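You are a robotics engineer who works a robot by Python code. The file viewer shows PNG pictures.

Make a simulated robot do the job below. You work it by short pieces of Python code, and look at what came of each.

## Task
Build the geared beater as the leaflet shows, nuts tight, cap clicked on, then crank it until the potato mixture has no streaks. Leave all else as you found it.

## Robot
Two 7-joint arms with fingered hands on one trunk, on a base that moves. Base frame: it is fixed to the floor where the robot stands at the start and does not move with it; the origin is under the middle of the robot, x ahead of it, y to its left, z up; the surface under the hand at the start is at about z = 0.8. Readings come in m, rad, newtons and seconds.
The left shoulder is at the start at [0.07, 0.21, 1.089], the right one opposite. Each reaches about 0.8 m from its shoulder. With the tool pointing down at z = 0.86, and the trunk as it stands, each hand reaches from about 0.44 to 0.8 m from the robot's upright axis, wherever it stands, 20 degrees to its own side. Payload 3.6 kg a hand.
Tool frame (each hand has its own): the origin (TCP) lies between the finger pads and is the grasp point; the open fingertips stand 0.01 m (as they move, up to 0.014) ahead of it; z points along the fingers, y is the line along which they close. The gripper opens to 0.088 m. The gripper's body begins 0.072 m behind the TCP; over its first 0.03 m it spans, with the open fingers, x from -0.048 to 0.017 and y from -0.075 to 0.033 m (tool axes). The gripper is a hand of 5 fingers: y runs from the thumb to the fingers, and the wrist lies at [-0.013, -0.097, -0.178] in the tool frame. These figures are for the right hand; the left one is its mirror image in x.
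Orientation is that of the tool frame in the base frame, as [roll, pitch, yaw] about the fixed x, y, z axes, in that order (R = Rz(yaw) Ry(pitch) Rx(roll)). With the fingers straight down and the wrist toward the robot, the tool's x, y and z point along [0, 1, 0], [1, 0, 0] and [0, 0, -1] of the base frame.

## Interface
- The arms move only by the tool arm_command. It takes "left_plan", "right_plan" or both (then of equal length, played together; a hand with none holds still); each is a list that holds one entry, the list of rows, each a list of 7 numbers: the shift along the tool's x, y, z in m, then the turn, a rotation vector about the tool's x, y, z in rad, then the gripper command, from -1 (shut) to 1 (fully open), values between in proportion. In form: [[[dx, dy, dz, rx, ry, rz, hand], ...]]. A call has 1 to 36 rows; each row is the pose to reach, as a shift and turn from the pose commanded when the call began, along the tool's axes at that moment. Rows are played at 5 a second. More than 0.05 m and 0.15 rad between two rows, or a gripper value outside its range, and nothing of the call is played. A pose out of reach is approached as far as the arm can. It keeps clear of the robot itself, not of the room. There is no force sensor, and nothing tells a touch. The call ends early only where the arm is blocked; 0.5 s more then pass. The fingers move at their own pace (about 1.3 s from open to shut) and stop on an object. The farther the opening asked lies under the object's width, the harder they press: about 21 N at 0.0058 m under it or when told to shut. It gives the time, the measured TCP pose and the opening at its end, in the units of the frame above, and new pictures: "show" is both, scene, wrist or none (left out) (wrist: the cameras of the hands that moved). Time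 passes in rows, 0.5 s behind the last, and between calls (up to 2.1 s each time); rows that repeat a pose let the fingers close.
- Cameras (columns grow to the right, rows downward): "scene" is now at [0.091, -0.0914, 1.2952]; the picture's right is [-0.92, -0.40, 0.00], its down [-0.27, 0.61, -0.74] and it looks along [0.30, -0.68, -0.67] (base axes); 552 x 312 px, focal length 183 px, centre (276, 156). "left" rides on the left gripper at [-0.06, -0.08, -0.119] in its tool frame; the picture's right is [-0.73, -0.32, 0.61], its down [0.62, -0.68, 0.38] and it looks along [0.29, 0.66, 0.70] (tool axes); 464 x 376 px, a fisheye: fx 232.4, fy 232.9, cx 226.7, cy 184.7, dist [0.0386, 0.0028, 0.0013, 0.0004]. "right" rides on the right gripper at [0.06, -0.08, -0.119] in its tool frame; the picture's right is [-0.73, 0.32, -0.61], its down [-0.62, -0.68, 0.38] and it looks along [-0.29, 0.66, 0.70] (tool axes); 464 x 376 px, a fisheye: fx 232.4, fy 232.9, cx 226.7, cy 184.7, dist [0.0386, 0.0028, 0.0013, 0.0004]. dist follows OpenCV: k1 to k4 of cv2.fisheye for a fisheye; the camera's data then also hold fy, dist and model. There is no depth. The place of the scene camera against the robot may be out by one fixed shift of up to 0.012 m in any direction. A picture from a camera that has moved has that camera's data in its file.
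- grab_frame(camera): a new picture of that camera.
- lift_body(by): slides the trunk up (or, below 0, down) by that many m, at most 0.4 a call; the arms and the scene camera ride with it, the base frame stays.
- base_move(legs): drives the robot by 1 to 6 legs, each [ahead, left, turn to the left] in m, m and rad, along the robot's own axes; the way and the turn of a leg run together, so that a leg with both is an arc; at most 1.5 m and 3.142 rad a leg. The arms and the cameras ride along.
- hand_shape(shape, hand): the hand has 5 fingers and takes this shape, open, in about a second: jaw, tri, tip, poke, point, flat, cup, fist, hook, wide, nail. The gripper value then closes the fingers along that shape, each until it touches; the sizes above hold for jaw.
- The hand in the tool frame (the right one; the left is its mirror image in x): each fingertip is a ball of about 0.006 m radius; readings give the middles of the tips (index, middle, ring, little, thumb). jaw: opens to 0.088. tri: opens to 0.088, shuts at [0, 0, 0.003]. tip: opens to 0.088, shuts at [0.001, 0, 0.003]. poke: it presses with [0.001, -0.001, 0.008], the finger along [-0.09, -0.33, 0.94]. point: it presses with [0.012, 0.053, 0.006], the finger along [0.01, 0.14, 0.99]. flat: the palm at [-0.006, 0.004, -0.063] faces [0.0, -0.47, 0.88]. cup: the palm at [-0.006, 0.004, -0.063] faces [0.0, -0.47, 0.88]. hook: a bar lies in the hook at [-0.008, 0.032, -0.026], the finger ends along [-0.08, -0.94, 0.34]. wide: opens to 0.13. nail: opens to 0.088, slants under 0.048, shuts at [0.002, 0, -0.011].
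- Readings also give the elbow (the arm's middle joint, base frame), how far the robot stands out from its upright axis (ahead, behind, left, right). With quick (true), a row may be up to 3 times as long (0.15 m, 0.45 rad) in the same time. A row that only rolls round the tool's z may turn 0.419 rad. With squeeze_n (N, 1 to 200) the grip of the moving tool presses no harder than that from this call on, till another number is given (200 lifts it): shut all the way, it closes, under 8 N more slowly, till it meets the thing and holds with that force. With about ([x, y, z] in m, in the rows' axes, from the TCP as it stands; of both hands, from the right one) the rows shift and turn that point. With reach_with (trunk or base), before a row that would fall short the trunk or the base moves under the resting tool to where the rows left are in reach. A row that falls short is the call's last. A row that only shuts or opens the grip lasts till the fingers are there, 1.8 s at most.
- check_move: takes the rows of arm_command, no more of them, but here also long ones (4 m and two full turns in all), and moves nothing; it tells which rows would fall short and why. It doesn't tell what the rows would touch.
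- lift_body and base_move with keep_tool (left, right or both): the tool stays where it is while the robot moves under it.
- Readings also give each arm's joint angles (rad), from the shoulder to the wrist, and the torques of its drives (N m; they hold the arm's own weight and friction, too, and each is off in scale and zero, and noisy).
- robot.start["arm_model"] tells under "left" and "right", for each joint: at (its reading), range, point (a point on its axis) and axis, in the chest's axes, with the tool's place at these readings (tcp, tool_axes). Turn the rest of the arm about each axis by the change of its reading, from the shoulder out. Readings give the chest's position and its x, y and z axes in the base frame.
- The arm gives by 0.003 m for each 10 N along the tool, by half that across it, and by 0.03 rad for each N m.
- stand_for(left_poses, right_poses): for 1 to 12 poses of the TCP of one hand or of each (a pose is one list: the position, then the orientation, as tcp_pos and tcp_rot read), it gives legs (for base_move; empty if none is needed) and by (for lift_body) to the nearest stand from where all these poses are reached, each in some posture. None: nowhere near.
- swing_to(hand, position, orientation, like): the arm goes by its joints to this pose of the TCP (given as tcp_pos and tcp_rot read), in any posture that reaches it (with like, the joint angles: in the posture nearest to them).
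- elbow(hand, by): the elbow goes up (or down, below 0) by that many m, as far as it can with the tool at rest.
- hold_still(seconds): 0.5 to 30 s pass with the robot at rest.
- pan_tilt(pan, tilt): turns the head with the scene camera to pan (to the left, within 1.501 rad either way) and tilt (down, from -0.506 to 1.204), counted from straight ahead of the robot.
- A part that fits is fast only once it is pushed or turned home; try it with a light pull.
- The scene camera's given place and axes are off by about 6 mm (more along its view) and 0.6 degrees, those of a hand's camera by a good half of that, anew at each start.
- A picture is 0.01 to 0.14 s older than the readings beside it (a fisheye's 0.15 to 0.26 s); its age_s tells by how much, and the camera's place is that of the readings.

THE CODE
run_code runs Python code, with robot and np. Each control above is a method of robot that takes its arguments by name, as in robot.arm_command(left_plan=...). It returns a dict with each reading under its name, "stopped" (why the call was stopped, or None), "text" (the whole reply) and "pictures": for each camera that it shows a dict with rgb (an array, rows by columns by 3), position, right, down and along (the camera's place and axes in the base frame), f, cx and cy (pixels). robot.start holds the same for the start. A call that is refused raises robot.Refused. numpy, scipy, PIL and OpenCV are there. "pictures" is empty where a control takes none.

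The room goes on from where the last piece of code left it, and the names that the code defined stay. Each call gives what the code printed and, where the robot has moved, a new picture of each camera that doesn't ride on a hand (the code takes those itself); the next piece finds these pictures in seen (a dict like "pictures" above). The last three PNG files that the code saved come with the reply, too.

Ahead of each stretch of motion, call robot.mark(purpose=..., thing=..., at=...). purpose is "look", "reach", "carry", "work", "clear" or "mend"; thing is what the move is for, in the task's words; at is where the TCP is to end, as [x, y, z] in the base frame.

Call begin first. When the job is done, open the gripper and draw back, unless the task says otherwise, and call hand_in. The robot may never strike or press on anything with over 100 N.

Request:
begin()

```text
The code runs in /workdir/runs/start0.
t: 0.0
left_tcp_pos: [0.5361, -0.0784, 1.127]
left_tcp_rot: [-3.14, -0.003, 1.571]
left_width: 0.0878
left_shape: jaw
left_fingertips: [[-0.0052, 0.0485, 0.0022], [0.0094, 0.0503, 0.0027], [0.0226, 0.0497, 0.0005], [0.0362, 0.0478, -0.0161], [-0.0001, -0.0499, 0.0003]]
left_joint angles: [2.224, 0.066, -1.738, 1.326, 1.618, -1.41, 1.257]
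left_joint torques: [12.92, 3.62, 4.25, -3.16, -0.45, 0.15, 0.05]
left_elbow: [0.3164, 0.2014, 1.2727]
right_tcp_pos: [0.332, -0.4666, 0.9548]
right_tcp_rot: [-3.141, -0.002, 1.572]
right_width: 0.0875
right_shape: jaw
right_fingertips: [[0.005, 0.0483, 0.0018], [-0.0091, 0.0504, 0.0028], [-0.023, 0.05, 0.0002], [-0.0359, 0.0488, -0.0159], [0.0004, -0.0505, 0.001]]
right_joint angles: [-0.885, 1.04, 1.319, 2.229, 1.421, -1.412, 0.141]
right_joint torques: [0.82, 6.54, 5.68, 0.75, -0.04, 0.48, 0.08]
right_elbow: [-0.0253, -0.4869, 0.999]
trunk travel left (down, up): [-0.625, 0.315]
robot x, y, heading: [0.0008, 0.0022, 0.005]
stands out: [0.601, 0.267, 0.27, 0.556]
chest position: [0.0029, -0.0018, 1.0895]
chest axes: [[1.0, 0.0, -0.0018], [0.0, 1.0, 0.0019], [0.0018, -0.0019, 1.0]]
head pan, tilt: [-1.161, 0.73]
at 0 s; pictures: scene
```

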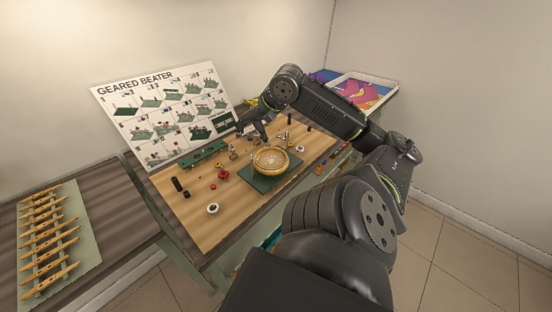

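```python
from PIL import Image
import json
s=robot.start
print(s.keys())
print(s['text'])
print(s['arm_model'])
for c in ['scene','left','right']:
    r=robot.grab_frame(camera=c)
    p=r['pictures'][c]
    print({k:v for k,v in p.items() if k!='rgb'})
    im=Image.fromarray(p['rgb']); im=im.resize((im.width*3,im.height*3),Image.LANCZOS); im.save(f'{c}.png')
```

```text
dict_keys(['stopped', 'text', 't', 'left_tcp_pos', 'left_tcp_rot', 'left_width', 'left_shape', 'left_fingertips', 'left_joint angles', 'left_joint torques', 'left_elbow', 'right_tcp_pos', 'right_tcp_rot', 'right_width', 'right_shape', 'right_fingertips', 'right_joint angles', 'right_joint torques', 'right_elbow', 'trunk travel left (down, up)', 'robot x, y, heading', 'stands out', 'chest position', 'chest axes', 'head pan, tilt', 'pictures', 'arm_model'])
t: 0.0
left_tcp_pos: [0.5361, -0.0784, 1.127]
left_tcp_rot: [-3.14, -0.003, 1.571]
left_width: 0.0878
left_shape: jaw
left_fingertips: [[-0.0052, 0.0485, 0.0022], [0.0094, 0.0503, 0.0027], [0.0226, 0.0497, 0.0005], [0.0362, 0.0478, -0.0161], [-0.0001, -0.0499, 0.0003]]
left_joint angles: [2.224, 0.066, -1.738, 1.326, 1.618, -1.41, 1.257]
left_joint torques: [12.92, 3.62, 4.25, -3.16, -0.45, 0.15, 0.05]
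left_elbow: [0.3164, 0.2014, 1.2727]
right_tcp_pos: [0.332, -0.4666, 0.9548]
right_tcp_rot: [-3.141, -0.002, 1.572]
right_width: 0.0875
right_shape: jaw
right_fingertips: [[0.005, 0.0483, 0.0018], [-0.0091, 0.0504, 0.0028], [-0.023, 0.05, 0.0002], [-0.0359, 0.0488, -0.0159], [0.0004, -0.0505, 0.001]]
right_joint angles: [-0.885, 1.04, 1.319, 2.229, 1.421, -1.412, 0.141]
right_joint torques: [0.82, 6.54, 5.68, 0.75, -0.04, 0.48, 0.08]
right_elbow: [-0.0253, -0.4869, 0.999]
trunk travel left (down, up): [-0.625, 0.315]
robot x, y, heading: [0.0008, 0.0022, 0.005]
stands out: [0.601, 0.267, 0.27, 0.556]
chest position: [0.0029, -0.0018, 1.0895]
chest axes: [[1.0, 0.0, -0.0018], [0.0, 1.0, 0.0019], [0.0018, -0.0019, 1.0]]
head pan, tilt: [-1.161, 0.73]
{'left': {'at': [2.22303, 0.06615, -1.73748, 1.32697, 1.6174, -1.41005, 1.25716], 'range': [[-1.15192, 2.96706], [-0.40143, 2.56563], [-2.56563, 2.56563], [0.03491, 2.51327], [-2.86234, 2.86234], [-1.41372, 1.41372], [-3.00197, 3.00197]], 'point': [[0.0681, 0.1444, 0.0], [0.0681, 0.2123, -0.0001], [0.1409, 0.2185, 0.0557], [0.3154, 0.2043, 0.1834], [0.3684, 0.1256, 0.2067], [0.4356, -0.0603, 0.2184], [0.4688, -0.0604, 0.1745]], 'axis': [[0.0, -1.0, 0.0019], [-0.6084, 0.0015, 0.7936], [-0.7919, -0.0672, -0.607], [0.5913, 0.1641, -0.7896], [-0.3394, 0.9388, -0.059], [-0.7583, -0.3102, -0.5734], [-0.6037, 0.0022, 0.7972]], 'slides': [False, False, False, False, False, False, False], 'tcp': [0.5329, -0.0734, 0.0408], 'tool_axes': [[0.0, 1.0, -0.0028], [1.0, 0.0, 0.0024], [0.0024, -0.0028, -1.0]]}, 'right': {'at': [-0.88453, 1.04091, 1.31999, 2.22791, 1.42087, -1.41249, 0.14137], 'range': [[-1.15192, 2.96706], [-0.40143, 2.56563], [-2.56563, 2.56563], [0.03491, 2.51327], [-2.86234, 2.86234], [-1.41372, 1.41372], [-3.00197, 3.00197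]], 'point': [[0.0681, -0.1403, 0.0005], [0.0681, -0.2083, 0.0007], [0.0321, -0.2877, -0.0287], [-0.0283, -0.4874, -0.0874], [0.0585, -0.5029, -0.0455], [0.2317, -0.4751, 0.0465], [0.2649, -0.4752, 0.0026]], 'axis': [[0.0, -1.0, 0.0019], [-0.635, 0.0014, 0.7725], [-0.3904, -0.8635, -0.3193], [-0.4497, -0.1238, 0.8846], [0.8745, 0.1404, 0.4642], [0.1125, -0.9898, 0.0874], [0.6037, -0.0018, -0.7972]], 'slides': [False, False, False, False, False, False, False], 'tcp': [0.329, -0.4629, -0.1311], 'tool_axes': [[-0.0002, 1.0, -0.0024], [1.0, 0.0002, 0.0024], [0.0024, -0.0024, -1.0]]}}
{'position': array([ 0.091 , -0.0914,  1.2952]), 'right': array([-9.170e-01, -3.989e-01,  9.000e-04]), 'down': array([-0.2672,  0.6126, -0.7438]), 'along': array([ 0.2962, -0.6823, -0.6684]), 'f': 182.6, 'cx': 276.0, 'cy': 156.0, 'age_s': 0.018}
{'position': array([ 0.457 , -0.1368,  1.2479]), 'right': array([-0.3234, -0.7262, -0.6068]), 'down': array([-0.6825,  0.6231, -0.382 ]), 'along': array([ 0.6555,  0.2906, -0.6971]), 'f': 232.4, 'cx': 226.7, 'cy': 184.7, 'fy': 232.9, 'dist': array([0.0386, 0.0028, 0.0013, 0.0004]), 'model': 'fisheye', 'age_s': 0.237}
{'position': array([ 0.2522, -0.4063,  1.0742]), 'right': array([ 0.3235, -0.7275,  0.6051]), 'down': array([-0.6819, -0.6226, -0.384 ]), 'along': array([ 0.656 , -0.2884, -0.6975]), 'f': 232.4, 'cx': 226.7, 'cy': 184.7, 'fy': 232.9, 'dist': array([0.0386, 0.0028, 0.0013, 0.0004]), 'model': 'fisheye', 'age_s': 0.178}
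at 0 s; pictures: scene.png, left.png, right.png
```

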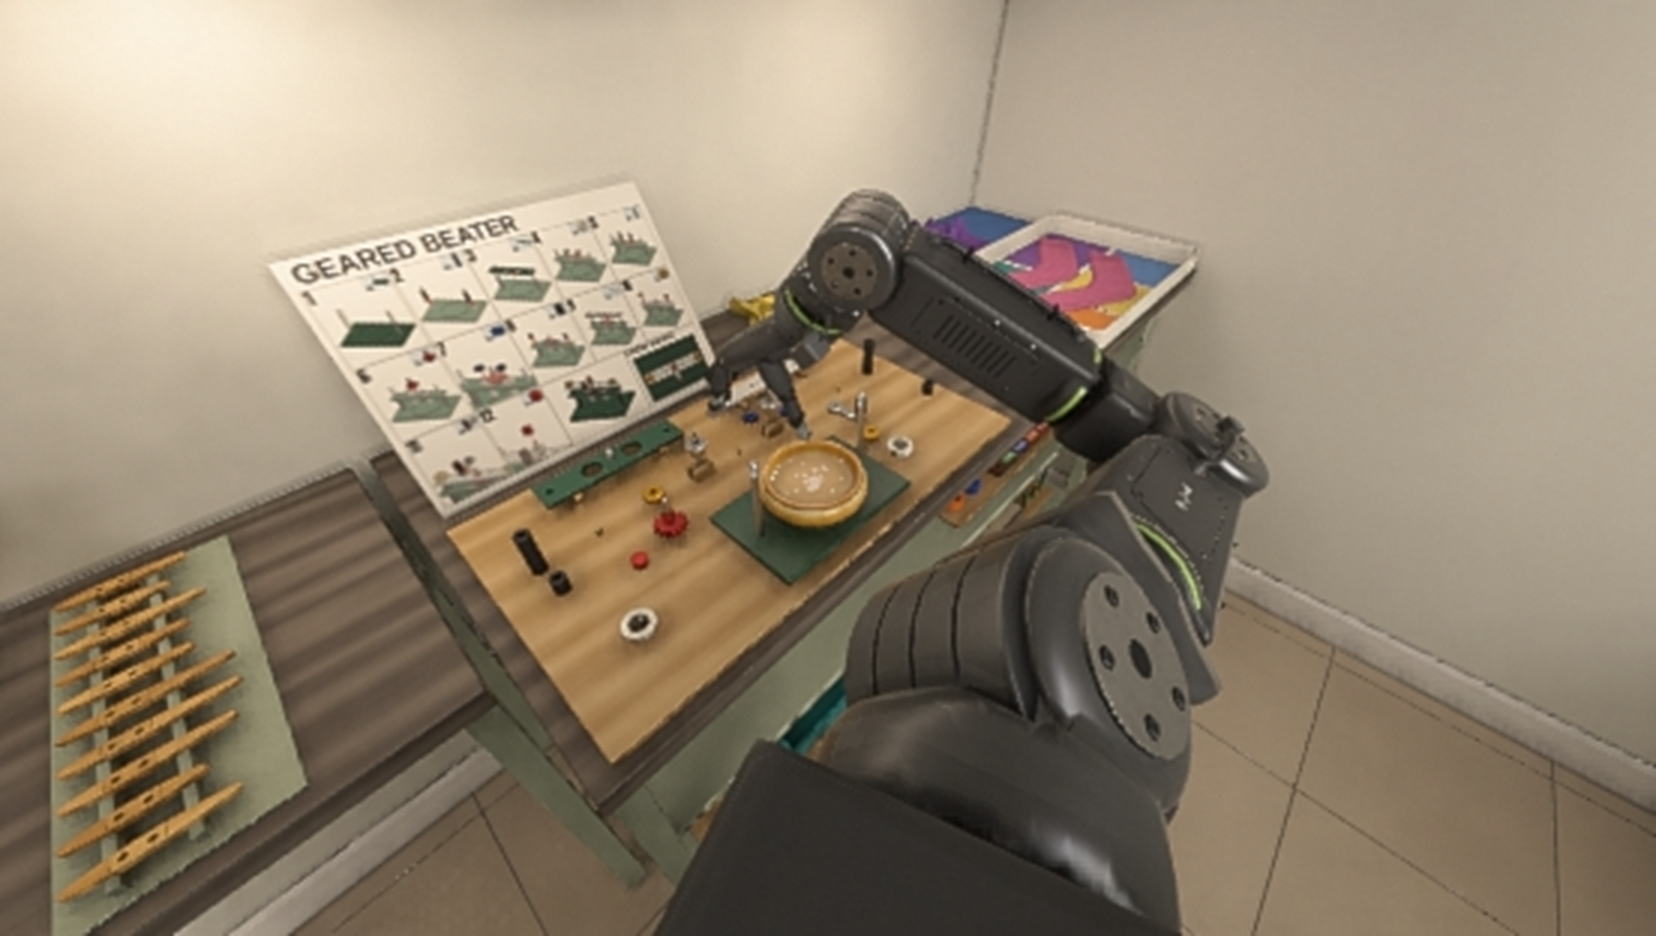

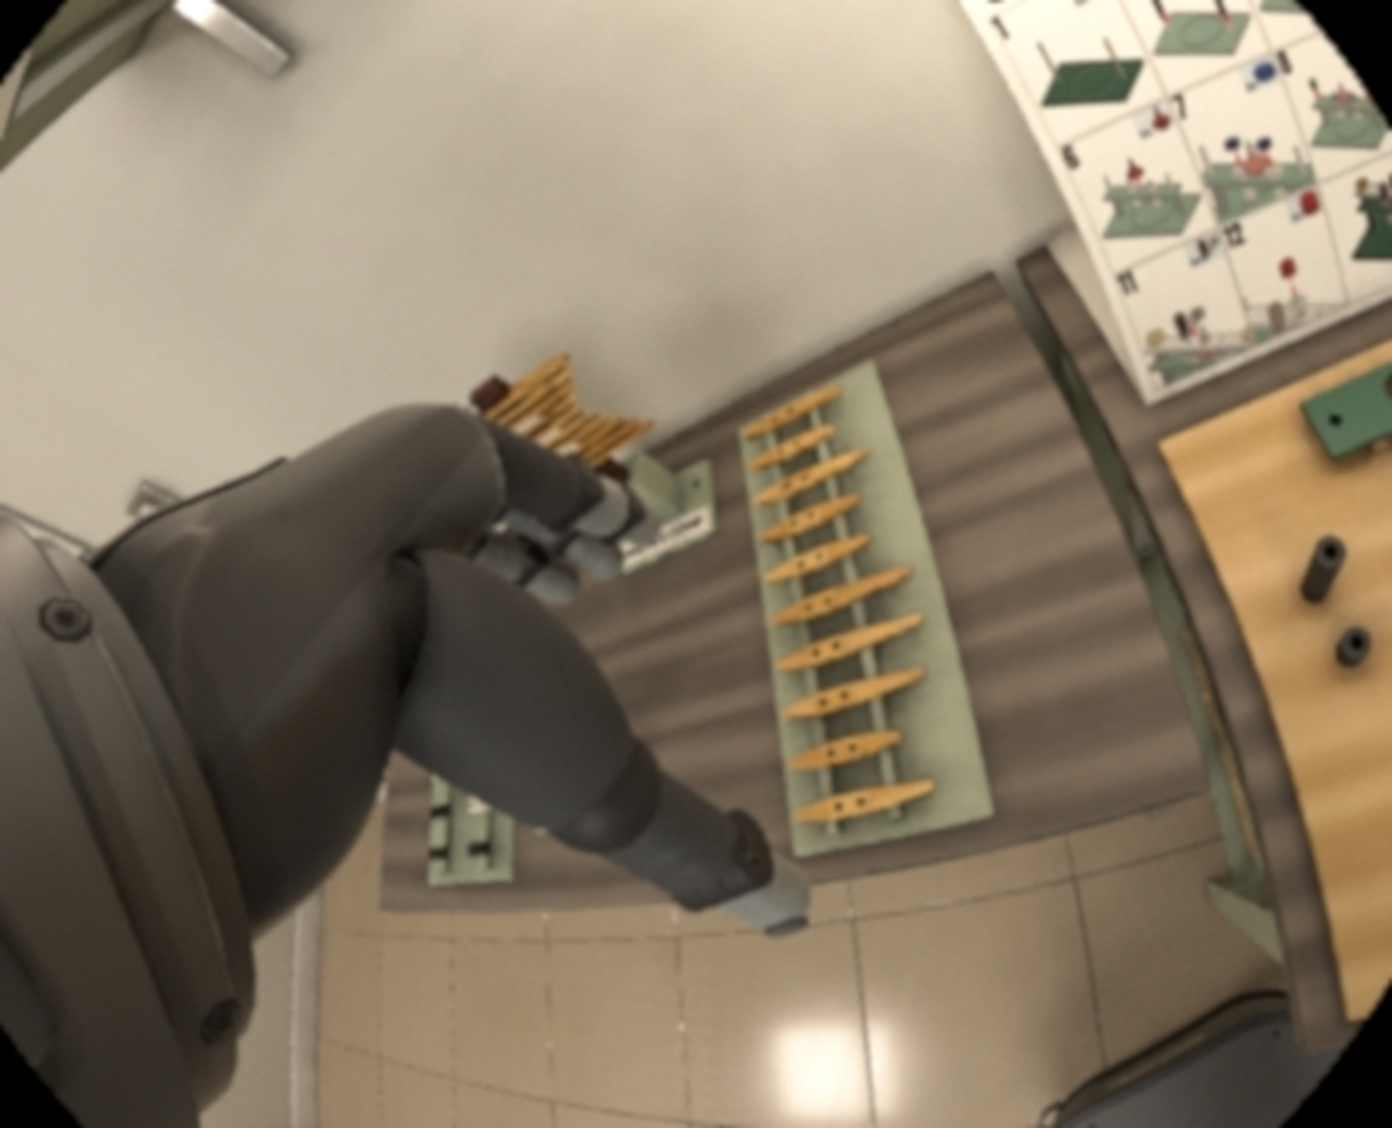

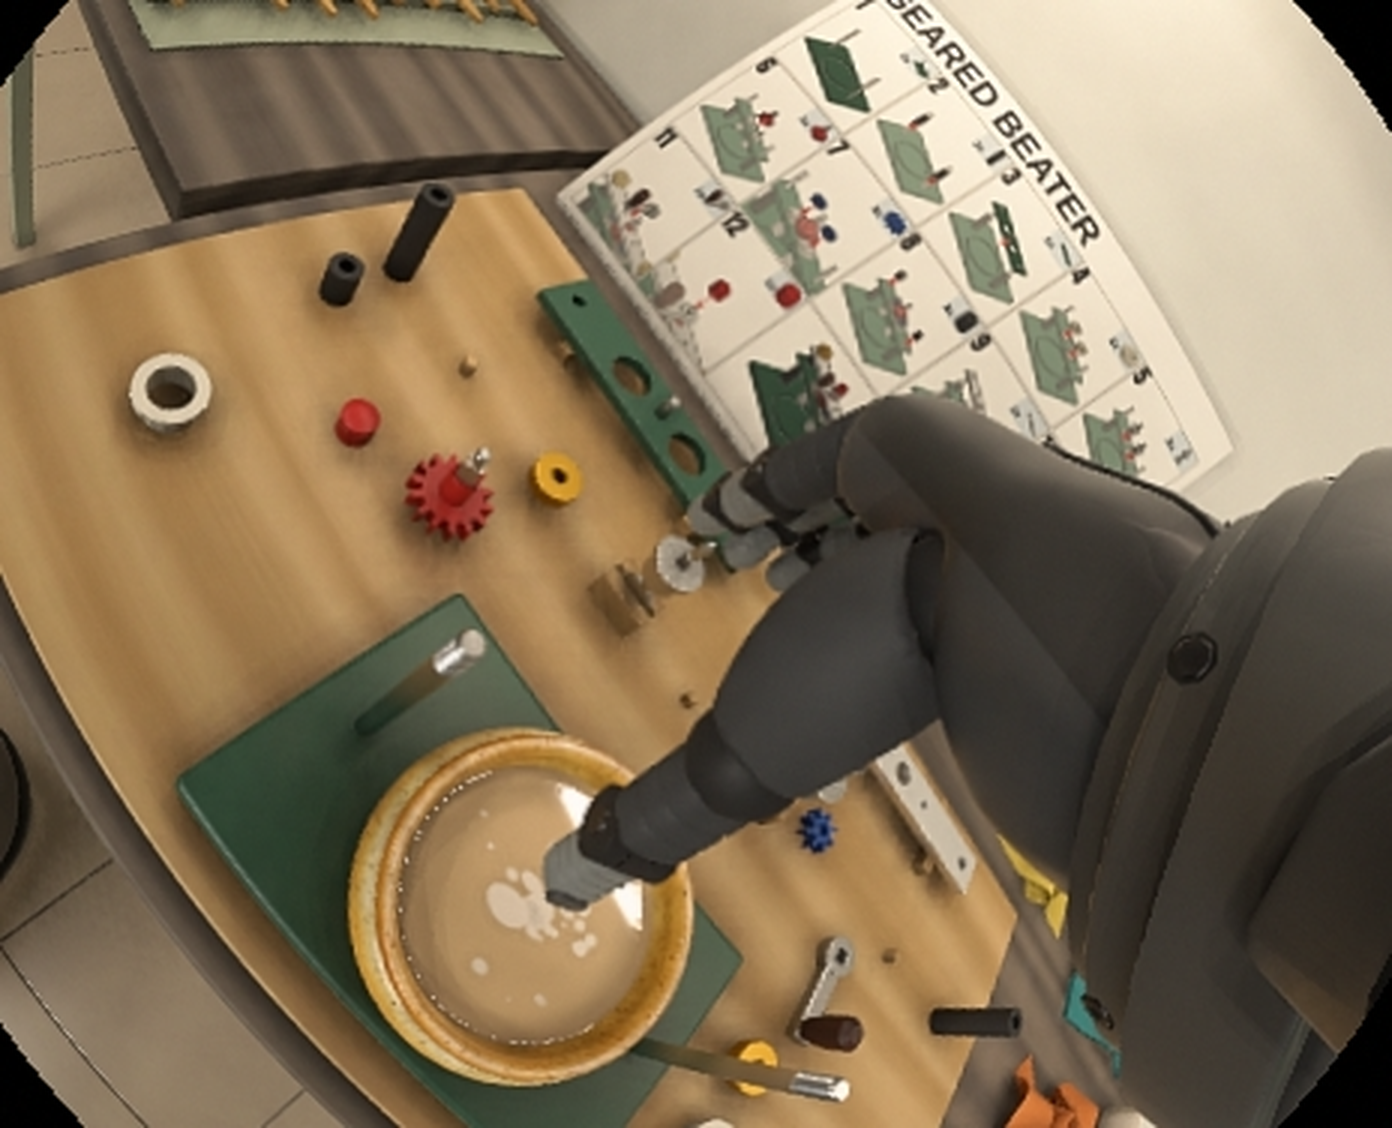

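```python
import cv2, numpy as np, time, pickle
from PIL import Image, ImageDraw
from scipy.spatial.transform import Rotation as Rot
np.set_printoptions(precision=4,suppress=True,linewidth=150)
def camR(p): return np.stack([p['right'],p['down'],p['along']],1)
def proj(p,P):
    P=np.asarray(P,float); sh=P.shape[:-1]
    q=(P.reshape(-1,3)-p['position'])@camR(p)
    if p.get('model')=='fisheye':
        r=np.hypot(q[:,0],q[:,1]); th=np.arctan2(r,q[:,2]); k=p['dist']
        td=th*(1+k[0]*th**2+k[1]*th**4+k[2]*th**6+k[3]*th**8)
        s=td/np.maximum(r,1e-9)
        uv=np.stack([p['cx']+p['f']*q[:,0]*s,p['cy']+p['fy']*q[:,1]*s],1)
    else:
        z=np.where(q[:,2]>1e-3,q[:,2],1e-3)
        uv=np.stack([p['cx']+p['f']*q[:,0]/z,p['cy']+p['f']*q[:,1]/z],1)
    return uv.reshape(sh+(2,))
def ray(p,u,v):
    if p.get('model')=='fisheye':
        x=(u-p['cx'])/p['f']; y=(v-p['cy'])/p['fy']; td=np.hypot(x,y); th=td; k=p['dist']
        for i in range(20): th=td/(1+k[0]*th**2+k[1]*th**4+k[2]*th**6+k[3]*th**8)
        s=np.sin(th)/max(td,1e-9); d=np.array([x*s,y*s,np.cos(th)])
    else:
        d=np.array([(u-p['cx'])/p['f'],(v-p['cy'])/p['f'],1.])
    d=camR(p)@d
    return d/np.linalg.norm(d)
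def onz(p,u,v,z):
    d=ray(p,u,v); return p['position']+d*(z-p['position'][2])/d[2]
def tri(obs):
    A=np.zeros((3,3)); b=np.zeros(3)
    for p,u,v in obs:
        d=ray(p,u,v); M=np.eye(3)-np.outer(d,d); A+=M; b+=M@p['position']
    X=np.linalg.solve(A,b)
    return X,[np.round(proj(p,X)-[u,v],1) for p,u,v in obs]
def grab(c,n=1):
    ps=[robot.grab_frame(camera=c)['pictures'][c] for i in range(n)]
    p=dict(ps[-1]); p['rgb']=np.mean([q['rgb'].astype(float) for q in ps],0).round().astype(np.uint8); return p
def plane(p,O,ex,ey,w,h,res):
    xs=np.arange(int(w/res))*res; ys=np.arange(int(h/res))*res
    P=np.array(O)+xs[None,:,None]*np.array(ex)+ys[:,None,None]*np.array(ey)
    uv=proj(p,P).astype(np.float32)
    return cv2.remap(p['rgb'],uv[...,0],uv[...,1],cv2.INTER_CUBIC)
def save(a,n): Image.fromarray(a).save(n)
def big(p,n,s=3,box=None):
    im=Image.fromarray(p['rgb'])
    if box: im=im.crop(box)
    im.resize((int(im.width*s),int(im.height*s)),Image.LANCZOS).save(n)
S0=grab('scene',4);L0=grab('left',4);R0=grab('right',4)
def f3(u): return (u+.5)/3-.5
pairs={'matFL':((446,533),(527,190),(1160,441)),'leafBL':((447,516),(560,193),(1150,402)),'longtop':((521,536),(435,195),(1331,550)),'shorttop':((558,576),(346,265),(1356,640)),'bridgeH':((549,490),(579,300),(1335,420))}
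for k,(a,b,c) in pairs.items():
    print(k,tri([(S0,f3(a[0]),f3(a[1])),(R0,f3(b[0]),f3(b[1])),(L0,f3(c[0]),f3(c[1]))]))
pairs={'baseFL':((710,517),(460,596)),'baseNL':((789,581),(180,780)),'postL':((755,465),(472,642)),'postR':((862,396),(838,1088)),'bushL':((639,621),(171,390)),'cap':((640,557),(359,417))}
for k,(a,b) in pairs.items():
    print(k,tri([(S0,f3(a[0]),f3(a[1])),(R0,f3(b[0]),f3(b[1]))]))
for n,p in (('a',S0),('b',R0)):
    save(plane(p,[0.9,0.1,0.8],[0,-1,0],[-1,0,0],1.3,1.2,0.001),n+'.png')
```

```text
matFL (array([ 0.6635, -0.3007,  0.8129]), [array([0.5, 1. ]), array([ 0.7, -1. ]), array([ 0.2, -0.9])])
leafBL (array([ 0.6876, -0.3177,  0.8137]), [array([-0.5,  1.1]), array([ 1.4, -0.4]), array([ 1.1, -0.3])])
longtop (array([ 0.5219, -0.3019,  0.8701]), [array([0.2, 1.4]), array([ 2.3, -1.4]), array([ 0.8, -0.2])])
shorttop (array([ 0.4817, -0.293 ,  0.8356]), [array([-0.3,  1.5]), array([ 1.8, -1. ]), array([ 1.6, -0.6])])
bridgeH (array([ 0.5817, -0.3845,  0.8351]), [array([0.1, 1.8]), array([ 2.3, -1.3]), array([ 1.2, -1. ])])
baseFL (array([ 0.384 , -0.4288,  0.8381]), [array([0.2, 0.1]), array([ 0.4, -0.6])])
baseNL (array([ 0.2675, -0.3884,  0.8323]), [array([-0.8, -0.1]), array([-0.5,  2.6])])
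postL (array([ 0.3156, -0.4263,  0.9447]), [array([-0.4, -0.2]), array([-1.,  2.])])
postR (array([ 0.2678, -0.5875,  0.9307]), [array([-0.8,  1.3]), array([5. , 2.9])])
bushL (array([ 0.3758, -0.2896,  0.831 ]), [array([0.4, 0.2]), array([ 0.7, -1.1])])
cap (array([ 0.4217, -0.3517,  0.8345]), [array([0.5, 0.4]), array([ 0.9, -1.2])])
at 0 s; pictures: a.png, b.png
```

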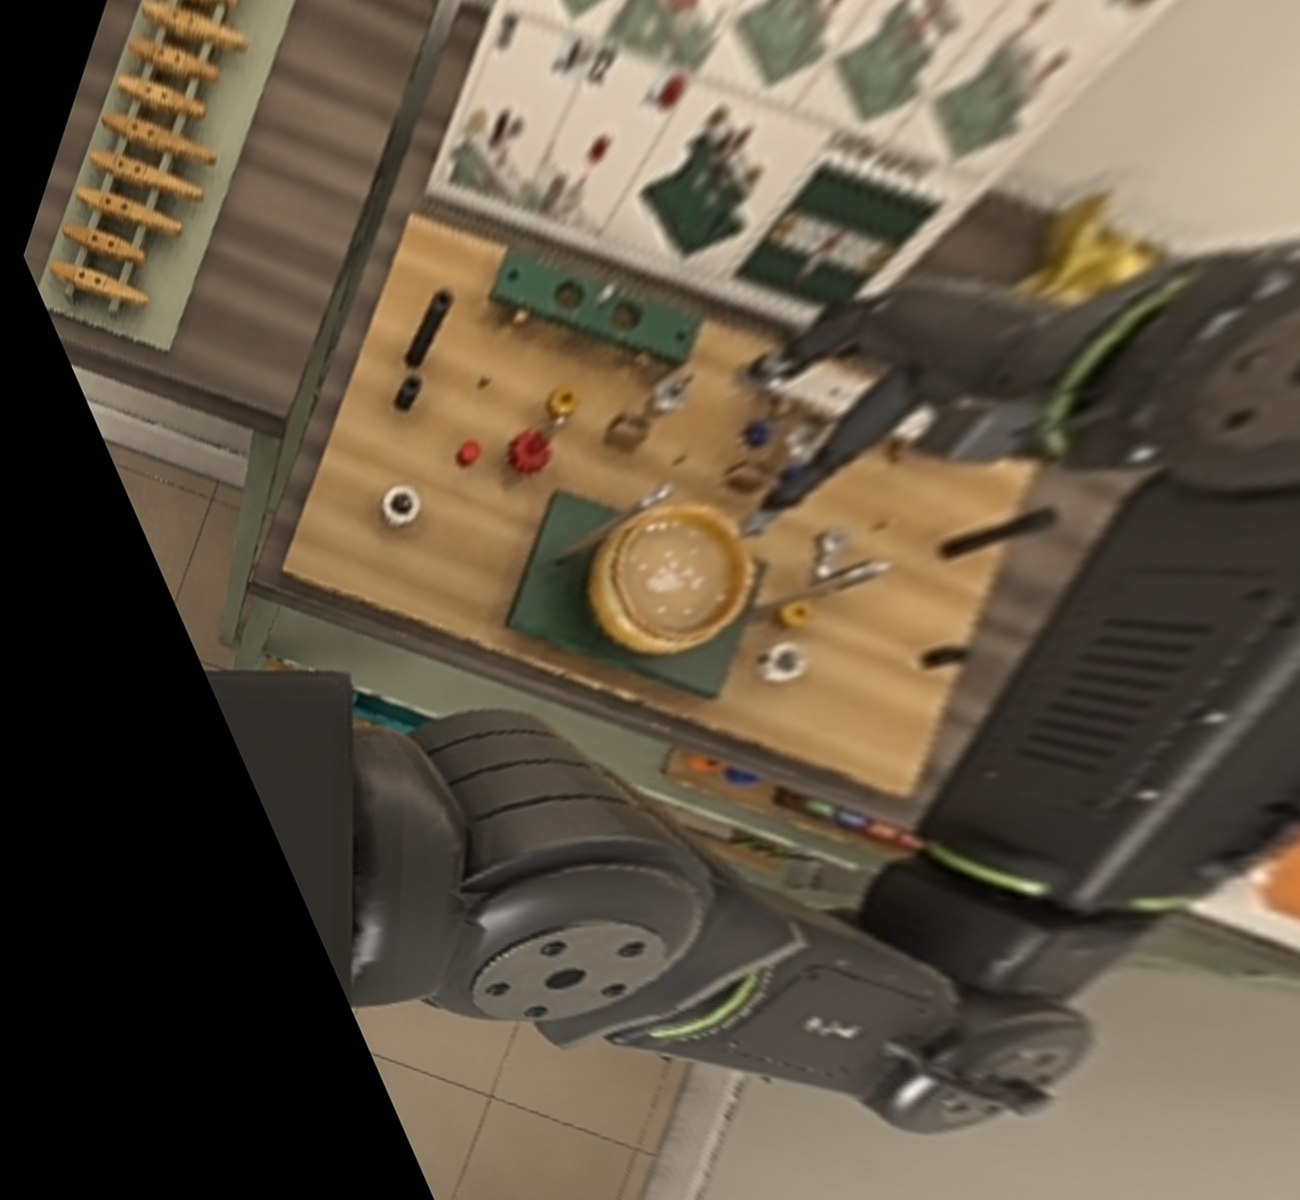

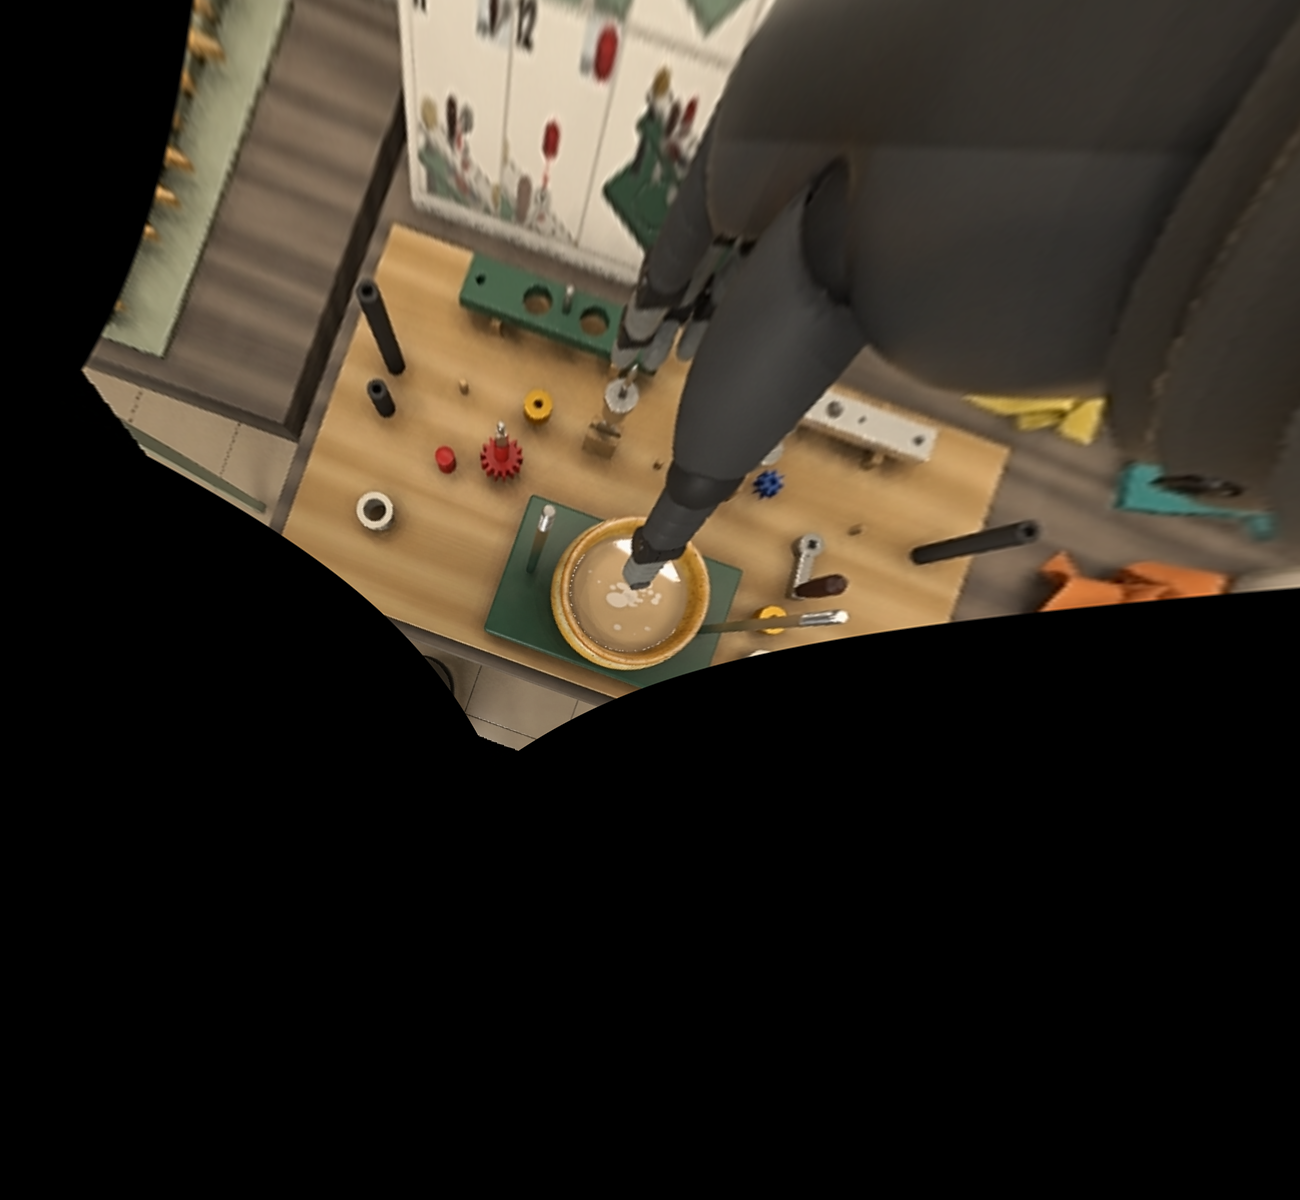

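```python
TR=tri([(S0,f3(633),f3(181)),(R0,f3(1236),f3(452))]);print(TR)
BL=np.array([0.6876,-0.3177,0.8137])
one=tri([(S0,f3(309),f3(299)),(R0,f3(862),f3(4)),(L0,f3(1000),f3(28))]);print(one)
six=tri([(S0,f3(364),f3(376)),(R0,f3(765),f3(66)),(L0,f3(1071),f3(157))]);print(six)
five=tri([(S0,f3(592),f3(224)),(R0,f3(1142),f3(376))]);print(five)
ex=np.array([-0.34,-0.94,0]);ex/=np.linalg.norm(ex)
up=TR[0]-BL; W=up@ex; up=up-W*ex; H=np.linalg.norm(up); up/=H; print(W,H,up)
for n,p in (('a',S0),('b',R0),('c',L0)):
    save(plane(p,BL+up*(H+0.02)-ex*0.02,ex,-up,W+0.04,H+0.04,0.0004),n+'.png')
```

```text
(array([ 0.7161, -0.7889,  1.066 ]), [array([-0.9,  1. ]), array([2.1, 1.2])])
(array([ 0.8121, -0.3735,  1.0349]), [array([0.5, 2.5]), array([ 3.2, -0.9]), array([-0.3, -0.3])])
(array([ 0.7683, -0.3594,  0.9597]), [array([0.4, 2.3]), array([ 2.9, -1.1]), array([ 0.1, -0.5])])
(array([ 0.7173, -0.6898,  1.0323]), [array([-0.7,  1.4]), array([2.8, 0.8])])
0.43343688256673457 0.314042793869436 [ 0.5601 -0.2026  0.8032]
at 0 s; pictures: a.png, b.png, c.png
```

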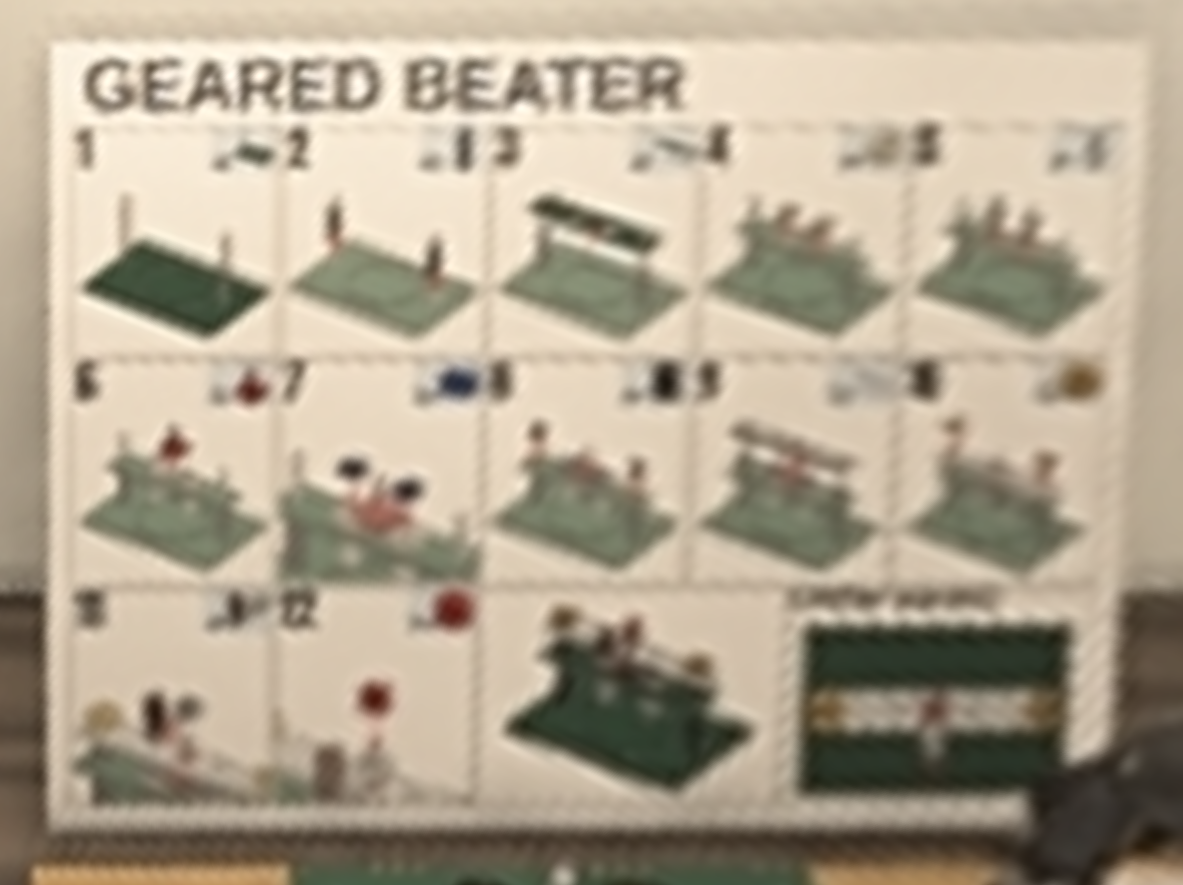

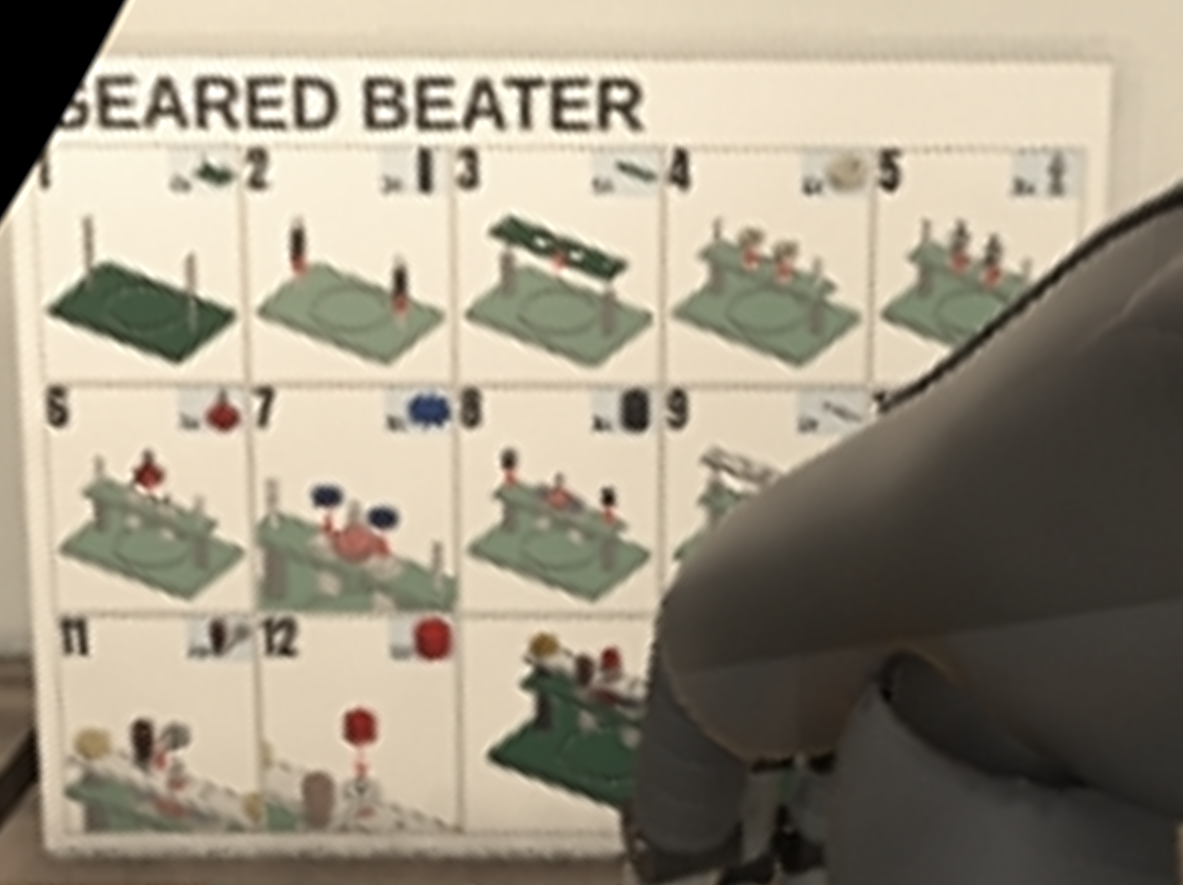

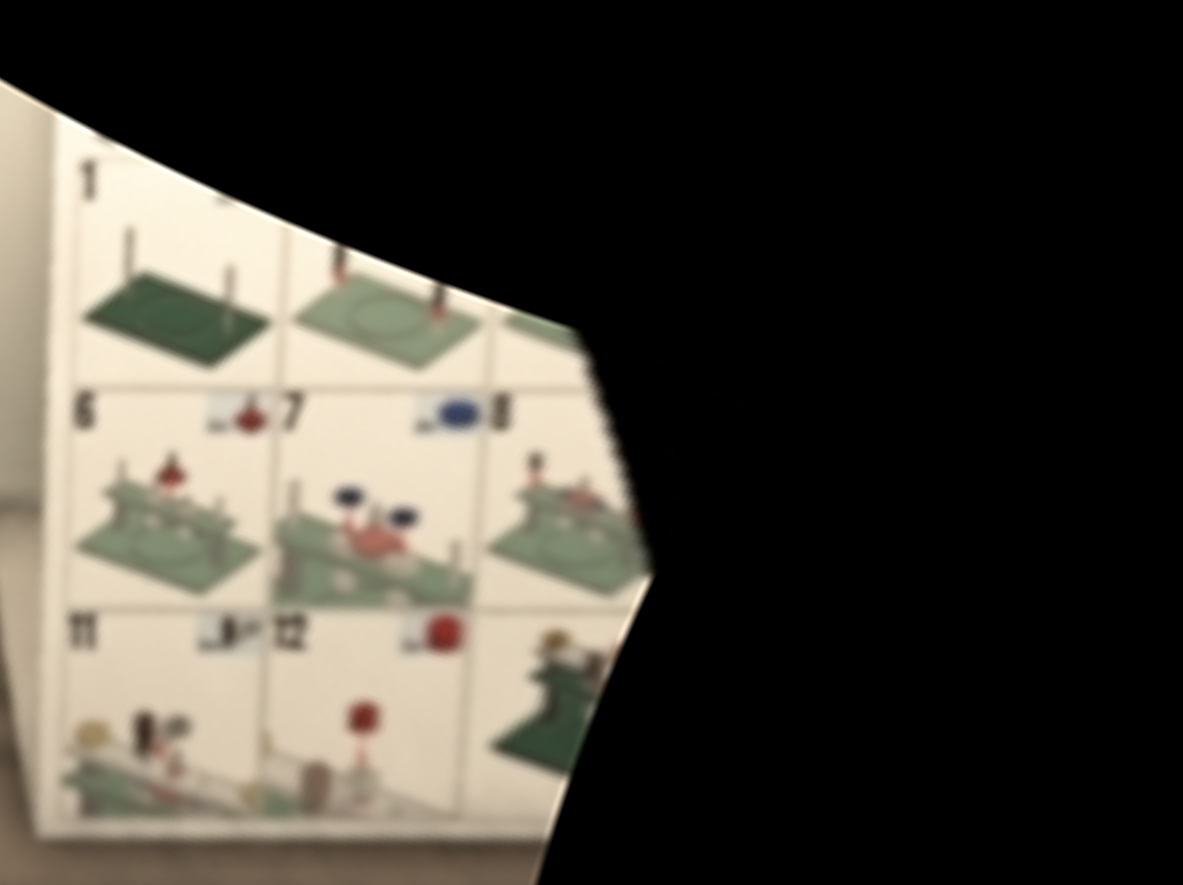

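```python
from scipy.optimize import least_squares
AM=robot.start['arm_model']
def rv(v): return Rot.from_rotvec(v).as_matrix()
def rod(a,t):
    K=np.array([[0,-a[2],a[1]],[a[2],0,-a[0]],[-a[1],a[0],0]]); return np.eye(3)+np.sin(t)*K+(1-np.cos(t))*K@K
for h in AM:
    m=AM[h]; m['ax']=np.array(m['axis']); m['ax']/=np.linalg.norm(m['ax'],axis=1)[:,None]; m['pt']=np.array(m['point']); m['rg']=np.array(m['range'])
def fk(h,q,J=False):
    m=AM[h]; R=np.eye(3); t=np.zeros(3); axs=[];pts=[]
    for i in range(7):
        a=m['ax'][i];p=m['pt'][i]; axs.append(R@a); pts.append(R@p+t)
        Ri=rod(a,q[i]-m['at'][i]); t=R@(p-Ri@p)+t; R=R@Ri
    P=R@np.array(m['tcp'])+t; Rt=R@np.array(m['tool_axes']).T
    if J:
        axs=np.array(axs);pts=np.array(pts)
        return P,Rt,np.vstack([np.cross(axs,P-pts).T,axs.T]),pts
    return P,Rt
def ik(h,P,R,q0,mar=0.05,it=60):
    q=np.array(q0,float); rg=AM[h]['rg']; lo=rg[:,0]+mar; hi=rg[:,1]-mar; q=np.clip(q,lo,hi)
    for i in range(it):
        p,r,J,_=fk(h,q,True)
        e=np.r_[P-p,0.3*Rot.from_matrix(R@r.T).as_rotvec()]; J=J*np.array([1,1,1,.3,.3,.3])[:,None]
        if np.linalg.norm(e)<3e-4: return q,True
        w=np.ones(7)
        for k in range(2):
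            Jw=J*w; dq=w*(Jw.T@np.linalg.solve(Jw@Jw.T+1e-4*np.eye(6),e))
            bad=((q<=lo+1e-6)&(dq<0))|((q>=hi-1e-6)&(dq>0))
            if not bad.any(): break
            w[bad]=0
        q=np.clip(q+dq*min(1,0.4/max(1e-9,abs(dq).max())),lo,hi)
    return q,False
def Rdown(yaw): return Rot.from_euler('xyz',[np.pi,0,np.pi/2+yaw]).as_matrix()
qn={'right':[0.3,0.7,0.6,1.5,1.4,-1.0,0.1],'left':[0.3,0.7,-0.6,1.5,-1.4,-1,0]}
for lift in [0.1,0.2,0.3]:
  for z in [0.83,0.97]:
    print('lift',lift,'z',z)
    for x in [0.40,0.46,0.55,0.65]:
        row=[]
        for y in [0.25,0.08,-0.08,-0.3]:
            ok=[]
            for yaw in range(-90,181,15):
                for q0 in (qn['right'],AM['right']['at'],[1.5,1.2,1.0,1.5,-1,-1,0]):
                    q,o=ik('right',np.array([x,y,z-1.0895-lift]),Rdown(np.radians(yaw)),q0,it=30)
                    if o: break
                ok.append('#' if o else '.')
            ok.insert(6,'|')
            row.append(''.join(ok))
        print(x,'  '.join(row))
```

```text
lift 0.1 z 0.83
0.4 ......|..#######....  ......|...########..  ......|###########..  .....#|#############
0.46 ......|..#####......  ......|..#########..  ......|###########..  ....##|###########.#
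0.55 ......|.............  ...#..|########.....  .....#|#########....  ..####|########.....
0.65 ......|.............  ......|####.........  ...###|######.......  ######|####.........
lift 0.1 z 0.97
0.4 ......|..#######....  ...###|###########..  ..####|###########..  .###..|###########.#
0.46 ......|.#######.....  ....##|###########..  ..####|###########..  .#####|#########....
0.55 ......|...##........  .....#|#########....  ...###|#########....  .#####|########.....
0.65 ......|.............  ....##|#####........  ....##|#######......  ..####|#####........
lift 0.2 z 0.83
0.4 ......|..#####......  .....#|###########..  ...###|###########..  .#####|#############
0.46 ......|.............  .....#|##########...  ...###|###########..  .#####|###########.#
0.55 ......|.............  ....##|#######......  ...###|########.....  ######|#######......
0.65 ......|.............  ......|.............  ....##|####.........  ..####|###..........
lift 0.2 z 0.97
0.4 ......|...######....  ......|#.#########..  .....#|###########..  ..####|#############
0.46 ......|..######.....  ......|.##########..  ......|###########..  ..####|##########...
0.55 ......|.............  ......|.########....  ......|#########....  ...###|########.....
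0.65 ......|.............  .....#|#####........  ....##|######.......  ######|#####........
lift 0.3 z 0.83
0.4 ......|.............  ....##|#########....  ..####|############.  ######|#############
0.46 ......|.............  ....##|#######......  ..####|#########....  ######|#######......
0.55 ......|.............  ......|.............  ...###|#####........  .#####|####.........
0.65 ......|.............  ......|.............  ......|.............  ......|.............
lift 0.3 z 0.97
0.4 ......|..######.....  ......|###########..  ....##|###########..  ..####|#############
0.46 ......|..####.......  ......|###########..  ....##|###########..  ..####|###########.#
0.55 ......|.............  .....#|#######......  ....##|#########....  .#####|#######......
0.65 ......|.............  ......|.............  ...###|#####........  .#####|####.........
at 0 s; pictures: none, as the robot has not moved
```

```python
hd=-0.345; N=np.array([np.cos(hd),np.sin(hd),0]); T=np.array([-np.sin(hd),np.cos(hd),0]); Z=np.array([0,0,1.])
def nt(P): P=np.asarray(P); return np.stack([P@N,P@T,P@Z],-1)
for nm,u,v,z in [('wall1',1235,590,0),('wall2',1650,815,0),('corner',975,207,0.81),('benchNR',1195,275,0.81),('benchNL',600,810,0.81),('matNL',612,760,0.813),('matNR',1012,420,.813),('leg',640,880,0),('leg2',690,870,0)]:
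    print(nm,nt(onz(S0,f3(u),f3(v),z)))
save(plane(S0,N*1.2+T*0.6,-T,-N,2.4,2.0,0.002),'a.png')
```

```text
wall1 [-0.088  -1.5226  0.    ]
wall2 [-0.8762 -1.4933  0.    ]
corner [ 0.9471 -1.5417  0.81  ]
benchNR [ 0.3391 -1.4616  0.81  ]
benchNL [ 0.3431 -0.035   0.81  ]
matNL [ 0.3678 -0.0607  0.813 ]
matNR [ 0.3629 -0.7081  0.813 ]
leg [0.5564 0.0074 0.    ]
leg2 [ 0.4993 -0.0682  0.    ]
at 0 s; pictures: a.png
```

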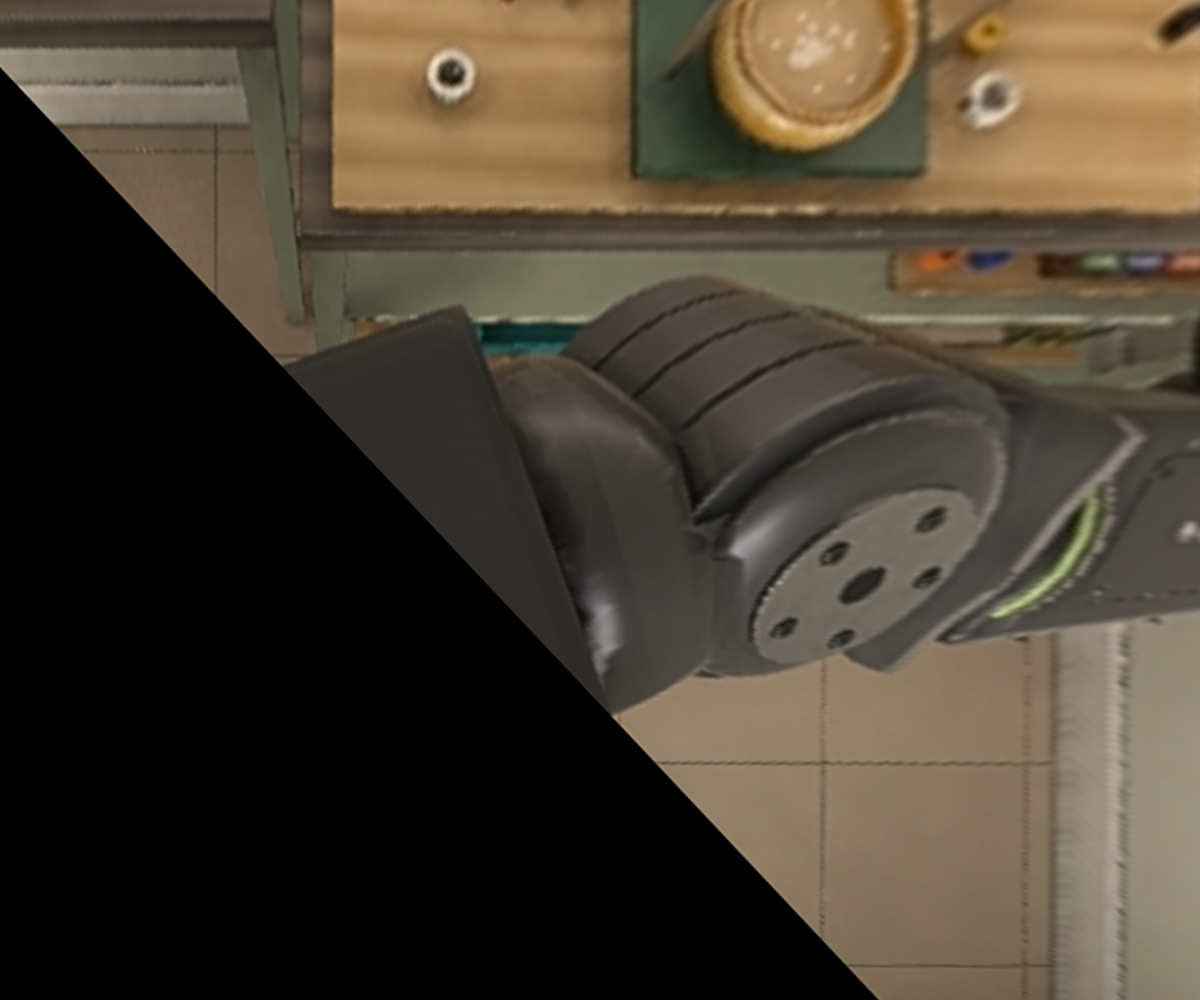

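```python
robot.mark(purpose='reach',thing='geared beater kit',at=[0.02,-0.91,1.105])
r=robot.lift_body(by=0.15); print(r['stopped'],r['right_tcp_pos'])
r=robot.base_move(legs=[[-0.066,-0.381,-0.35]]); print(r['stopped'])
r=robot.pan_tilt(pan=0.0,tilt=0.75); print(r['text'])
S1=grab('scene',4);L1=grab('left',4);R1=grab('right',4)
big(S1,'a.png');big(L1,'b.png',2);big(R1,'c.png',2)
```

```text
None [0.3323, -0.4674, 1.1056]
None
t: 7.3
left_tcp_pos: [0.3562, -0.6045, 1.2772]
left_tcp_rot: [-3.14, -0.002, 1.236]
left_width: 0.0878
left_shape: jaw
left_fingertips: [[-0.0052, 0.0485, 0.0022], [0.0094, 0.0503, 0.0027], [0.0226, 0.0497, 0.0005], [0.0362, 0.0478, -0.0161], [-0.0001, -0.0499, 0.0003]]
left_joint angles: [2.224, 0.065, -1.737, 1.323, 1.618, -1.412, 1.255]
left_joint torques: [12.6, 3.13, 4.3, -2.87, -0.44, 0.19, 0.04]
left_elbow: [0.2412, -0.2692, 1.4222]
right_tcp_pos: [0.0354, -0.9043, 1.1045]
right_tcp_rot: [-3.14, -0.003, 1.236]
right_width: 0.0875
right_shape: jaw
right_fingertips: [[0.005, 0.0483, 0.0018], [-0.0091, 0.0504, 0.0028], [-0.023, 0.05, 0.0002], [-0.0359, 0.0488, -0.0159], [0.0004, -0.0505, 0.001]]
right_joint angles: [-0.888, 1.04, 1.323, 2.229, 1.424, -1.414, 0.141]
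right_joint torques: [0.66, 6.85, 5.53, 0.9, -0.01, 0.51, 0.12]
right_elbow: [-0.313, -0.8059, 1.1524]
trunk travel left (down, up): [-0.775, 0.165]
robot x, y, heading: [-0.1239, -0.3507, -0.335]
stands out: [0.601, 0.267, 0.269, 0.556]
chest position: [-0.1246, -0.3575, 1.2392]
chest axes: [[0.9443, -0.329, -0.0018], [0.329, 0.9443, 0.0019], [0.0011, -0.0024, 1.0]]
head pan, tilt: [-0.002, 0.749]
at 7 s; pictures: scene, a.png, b.png, c.png
```

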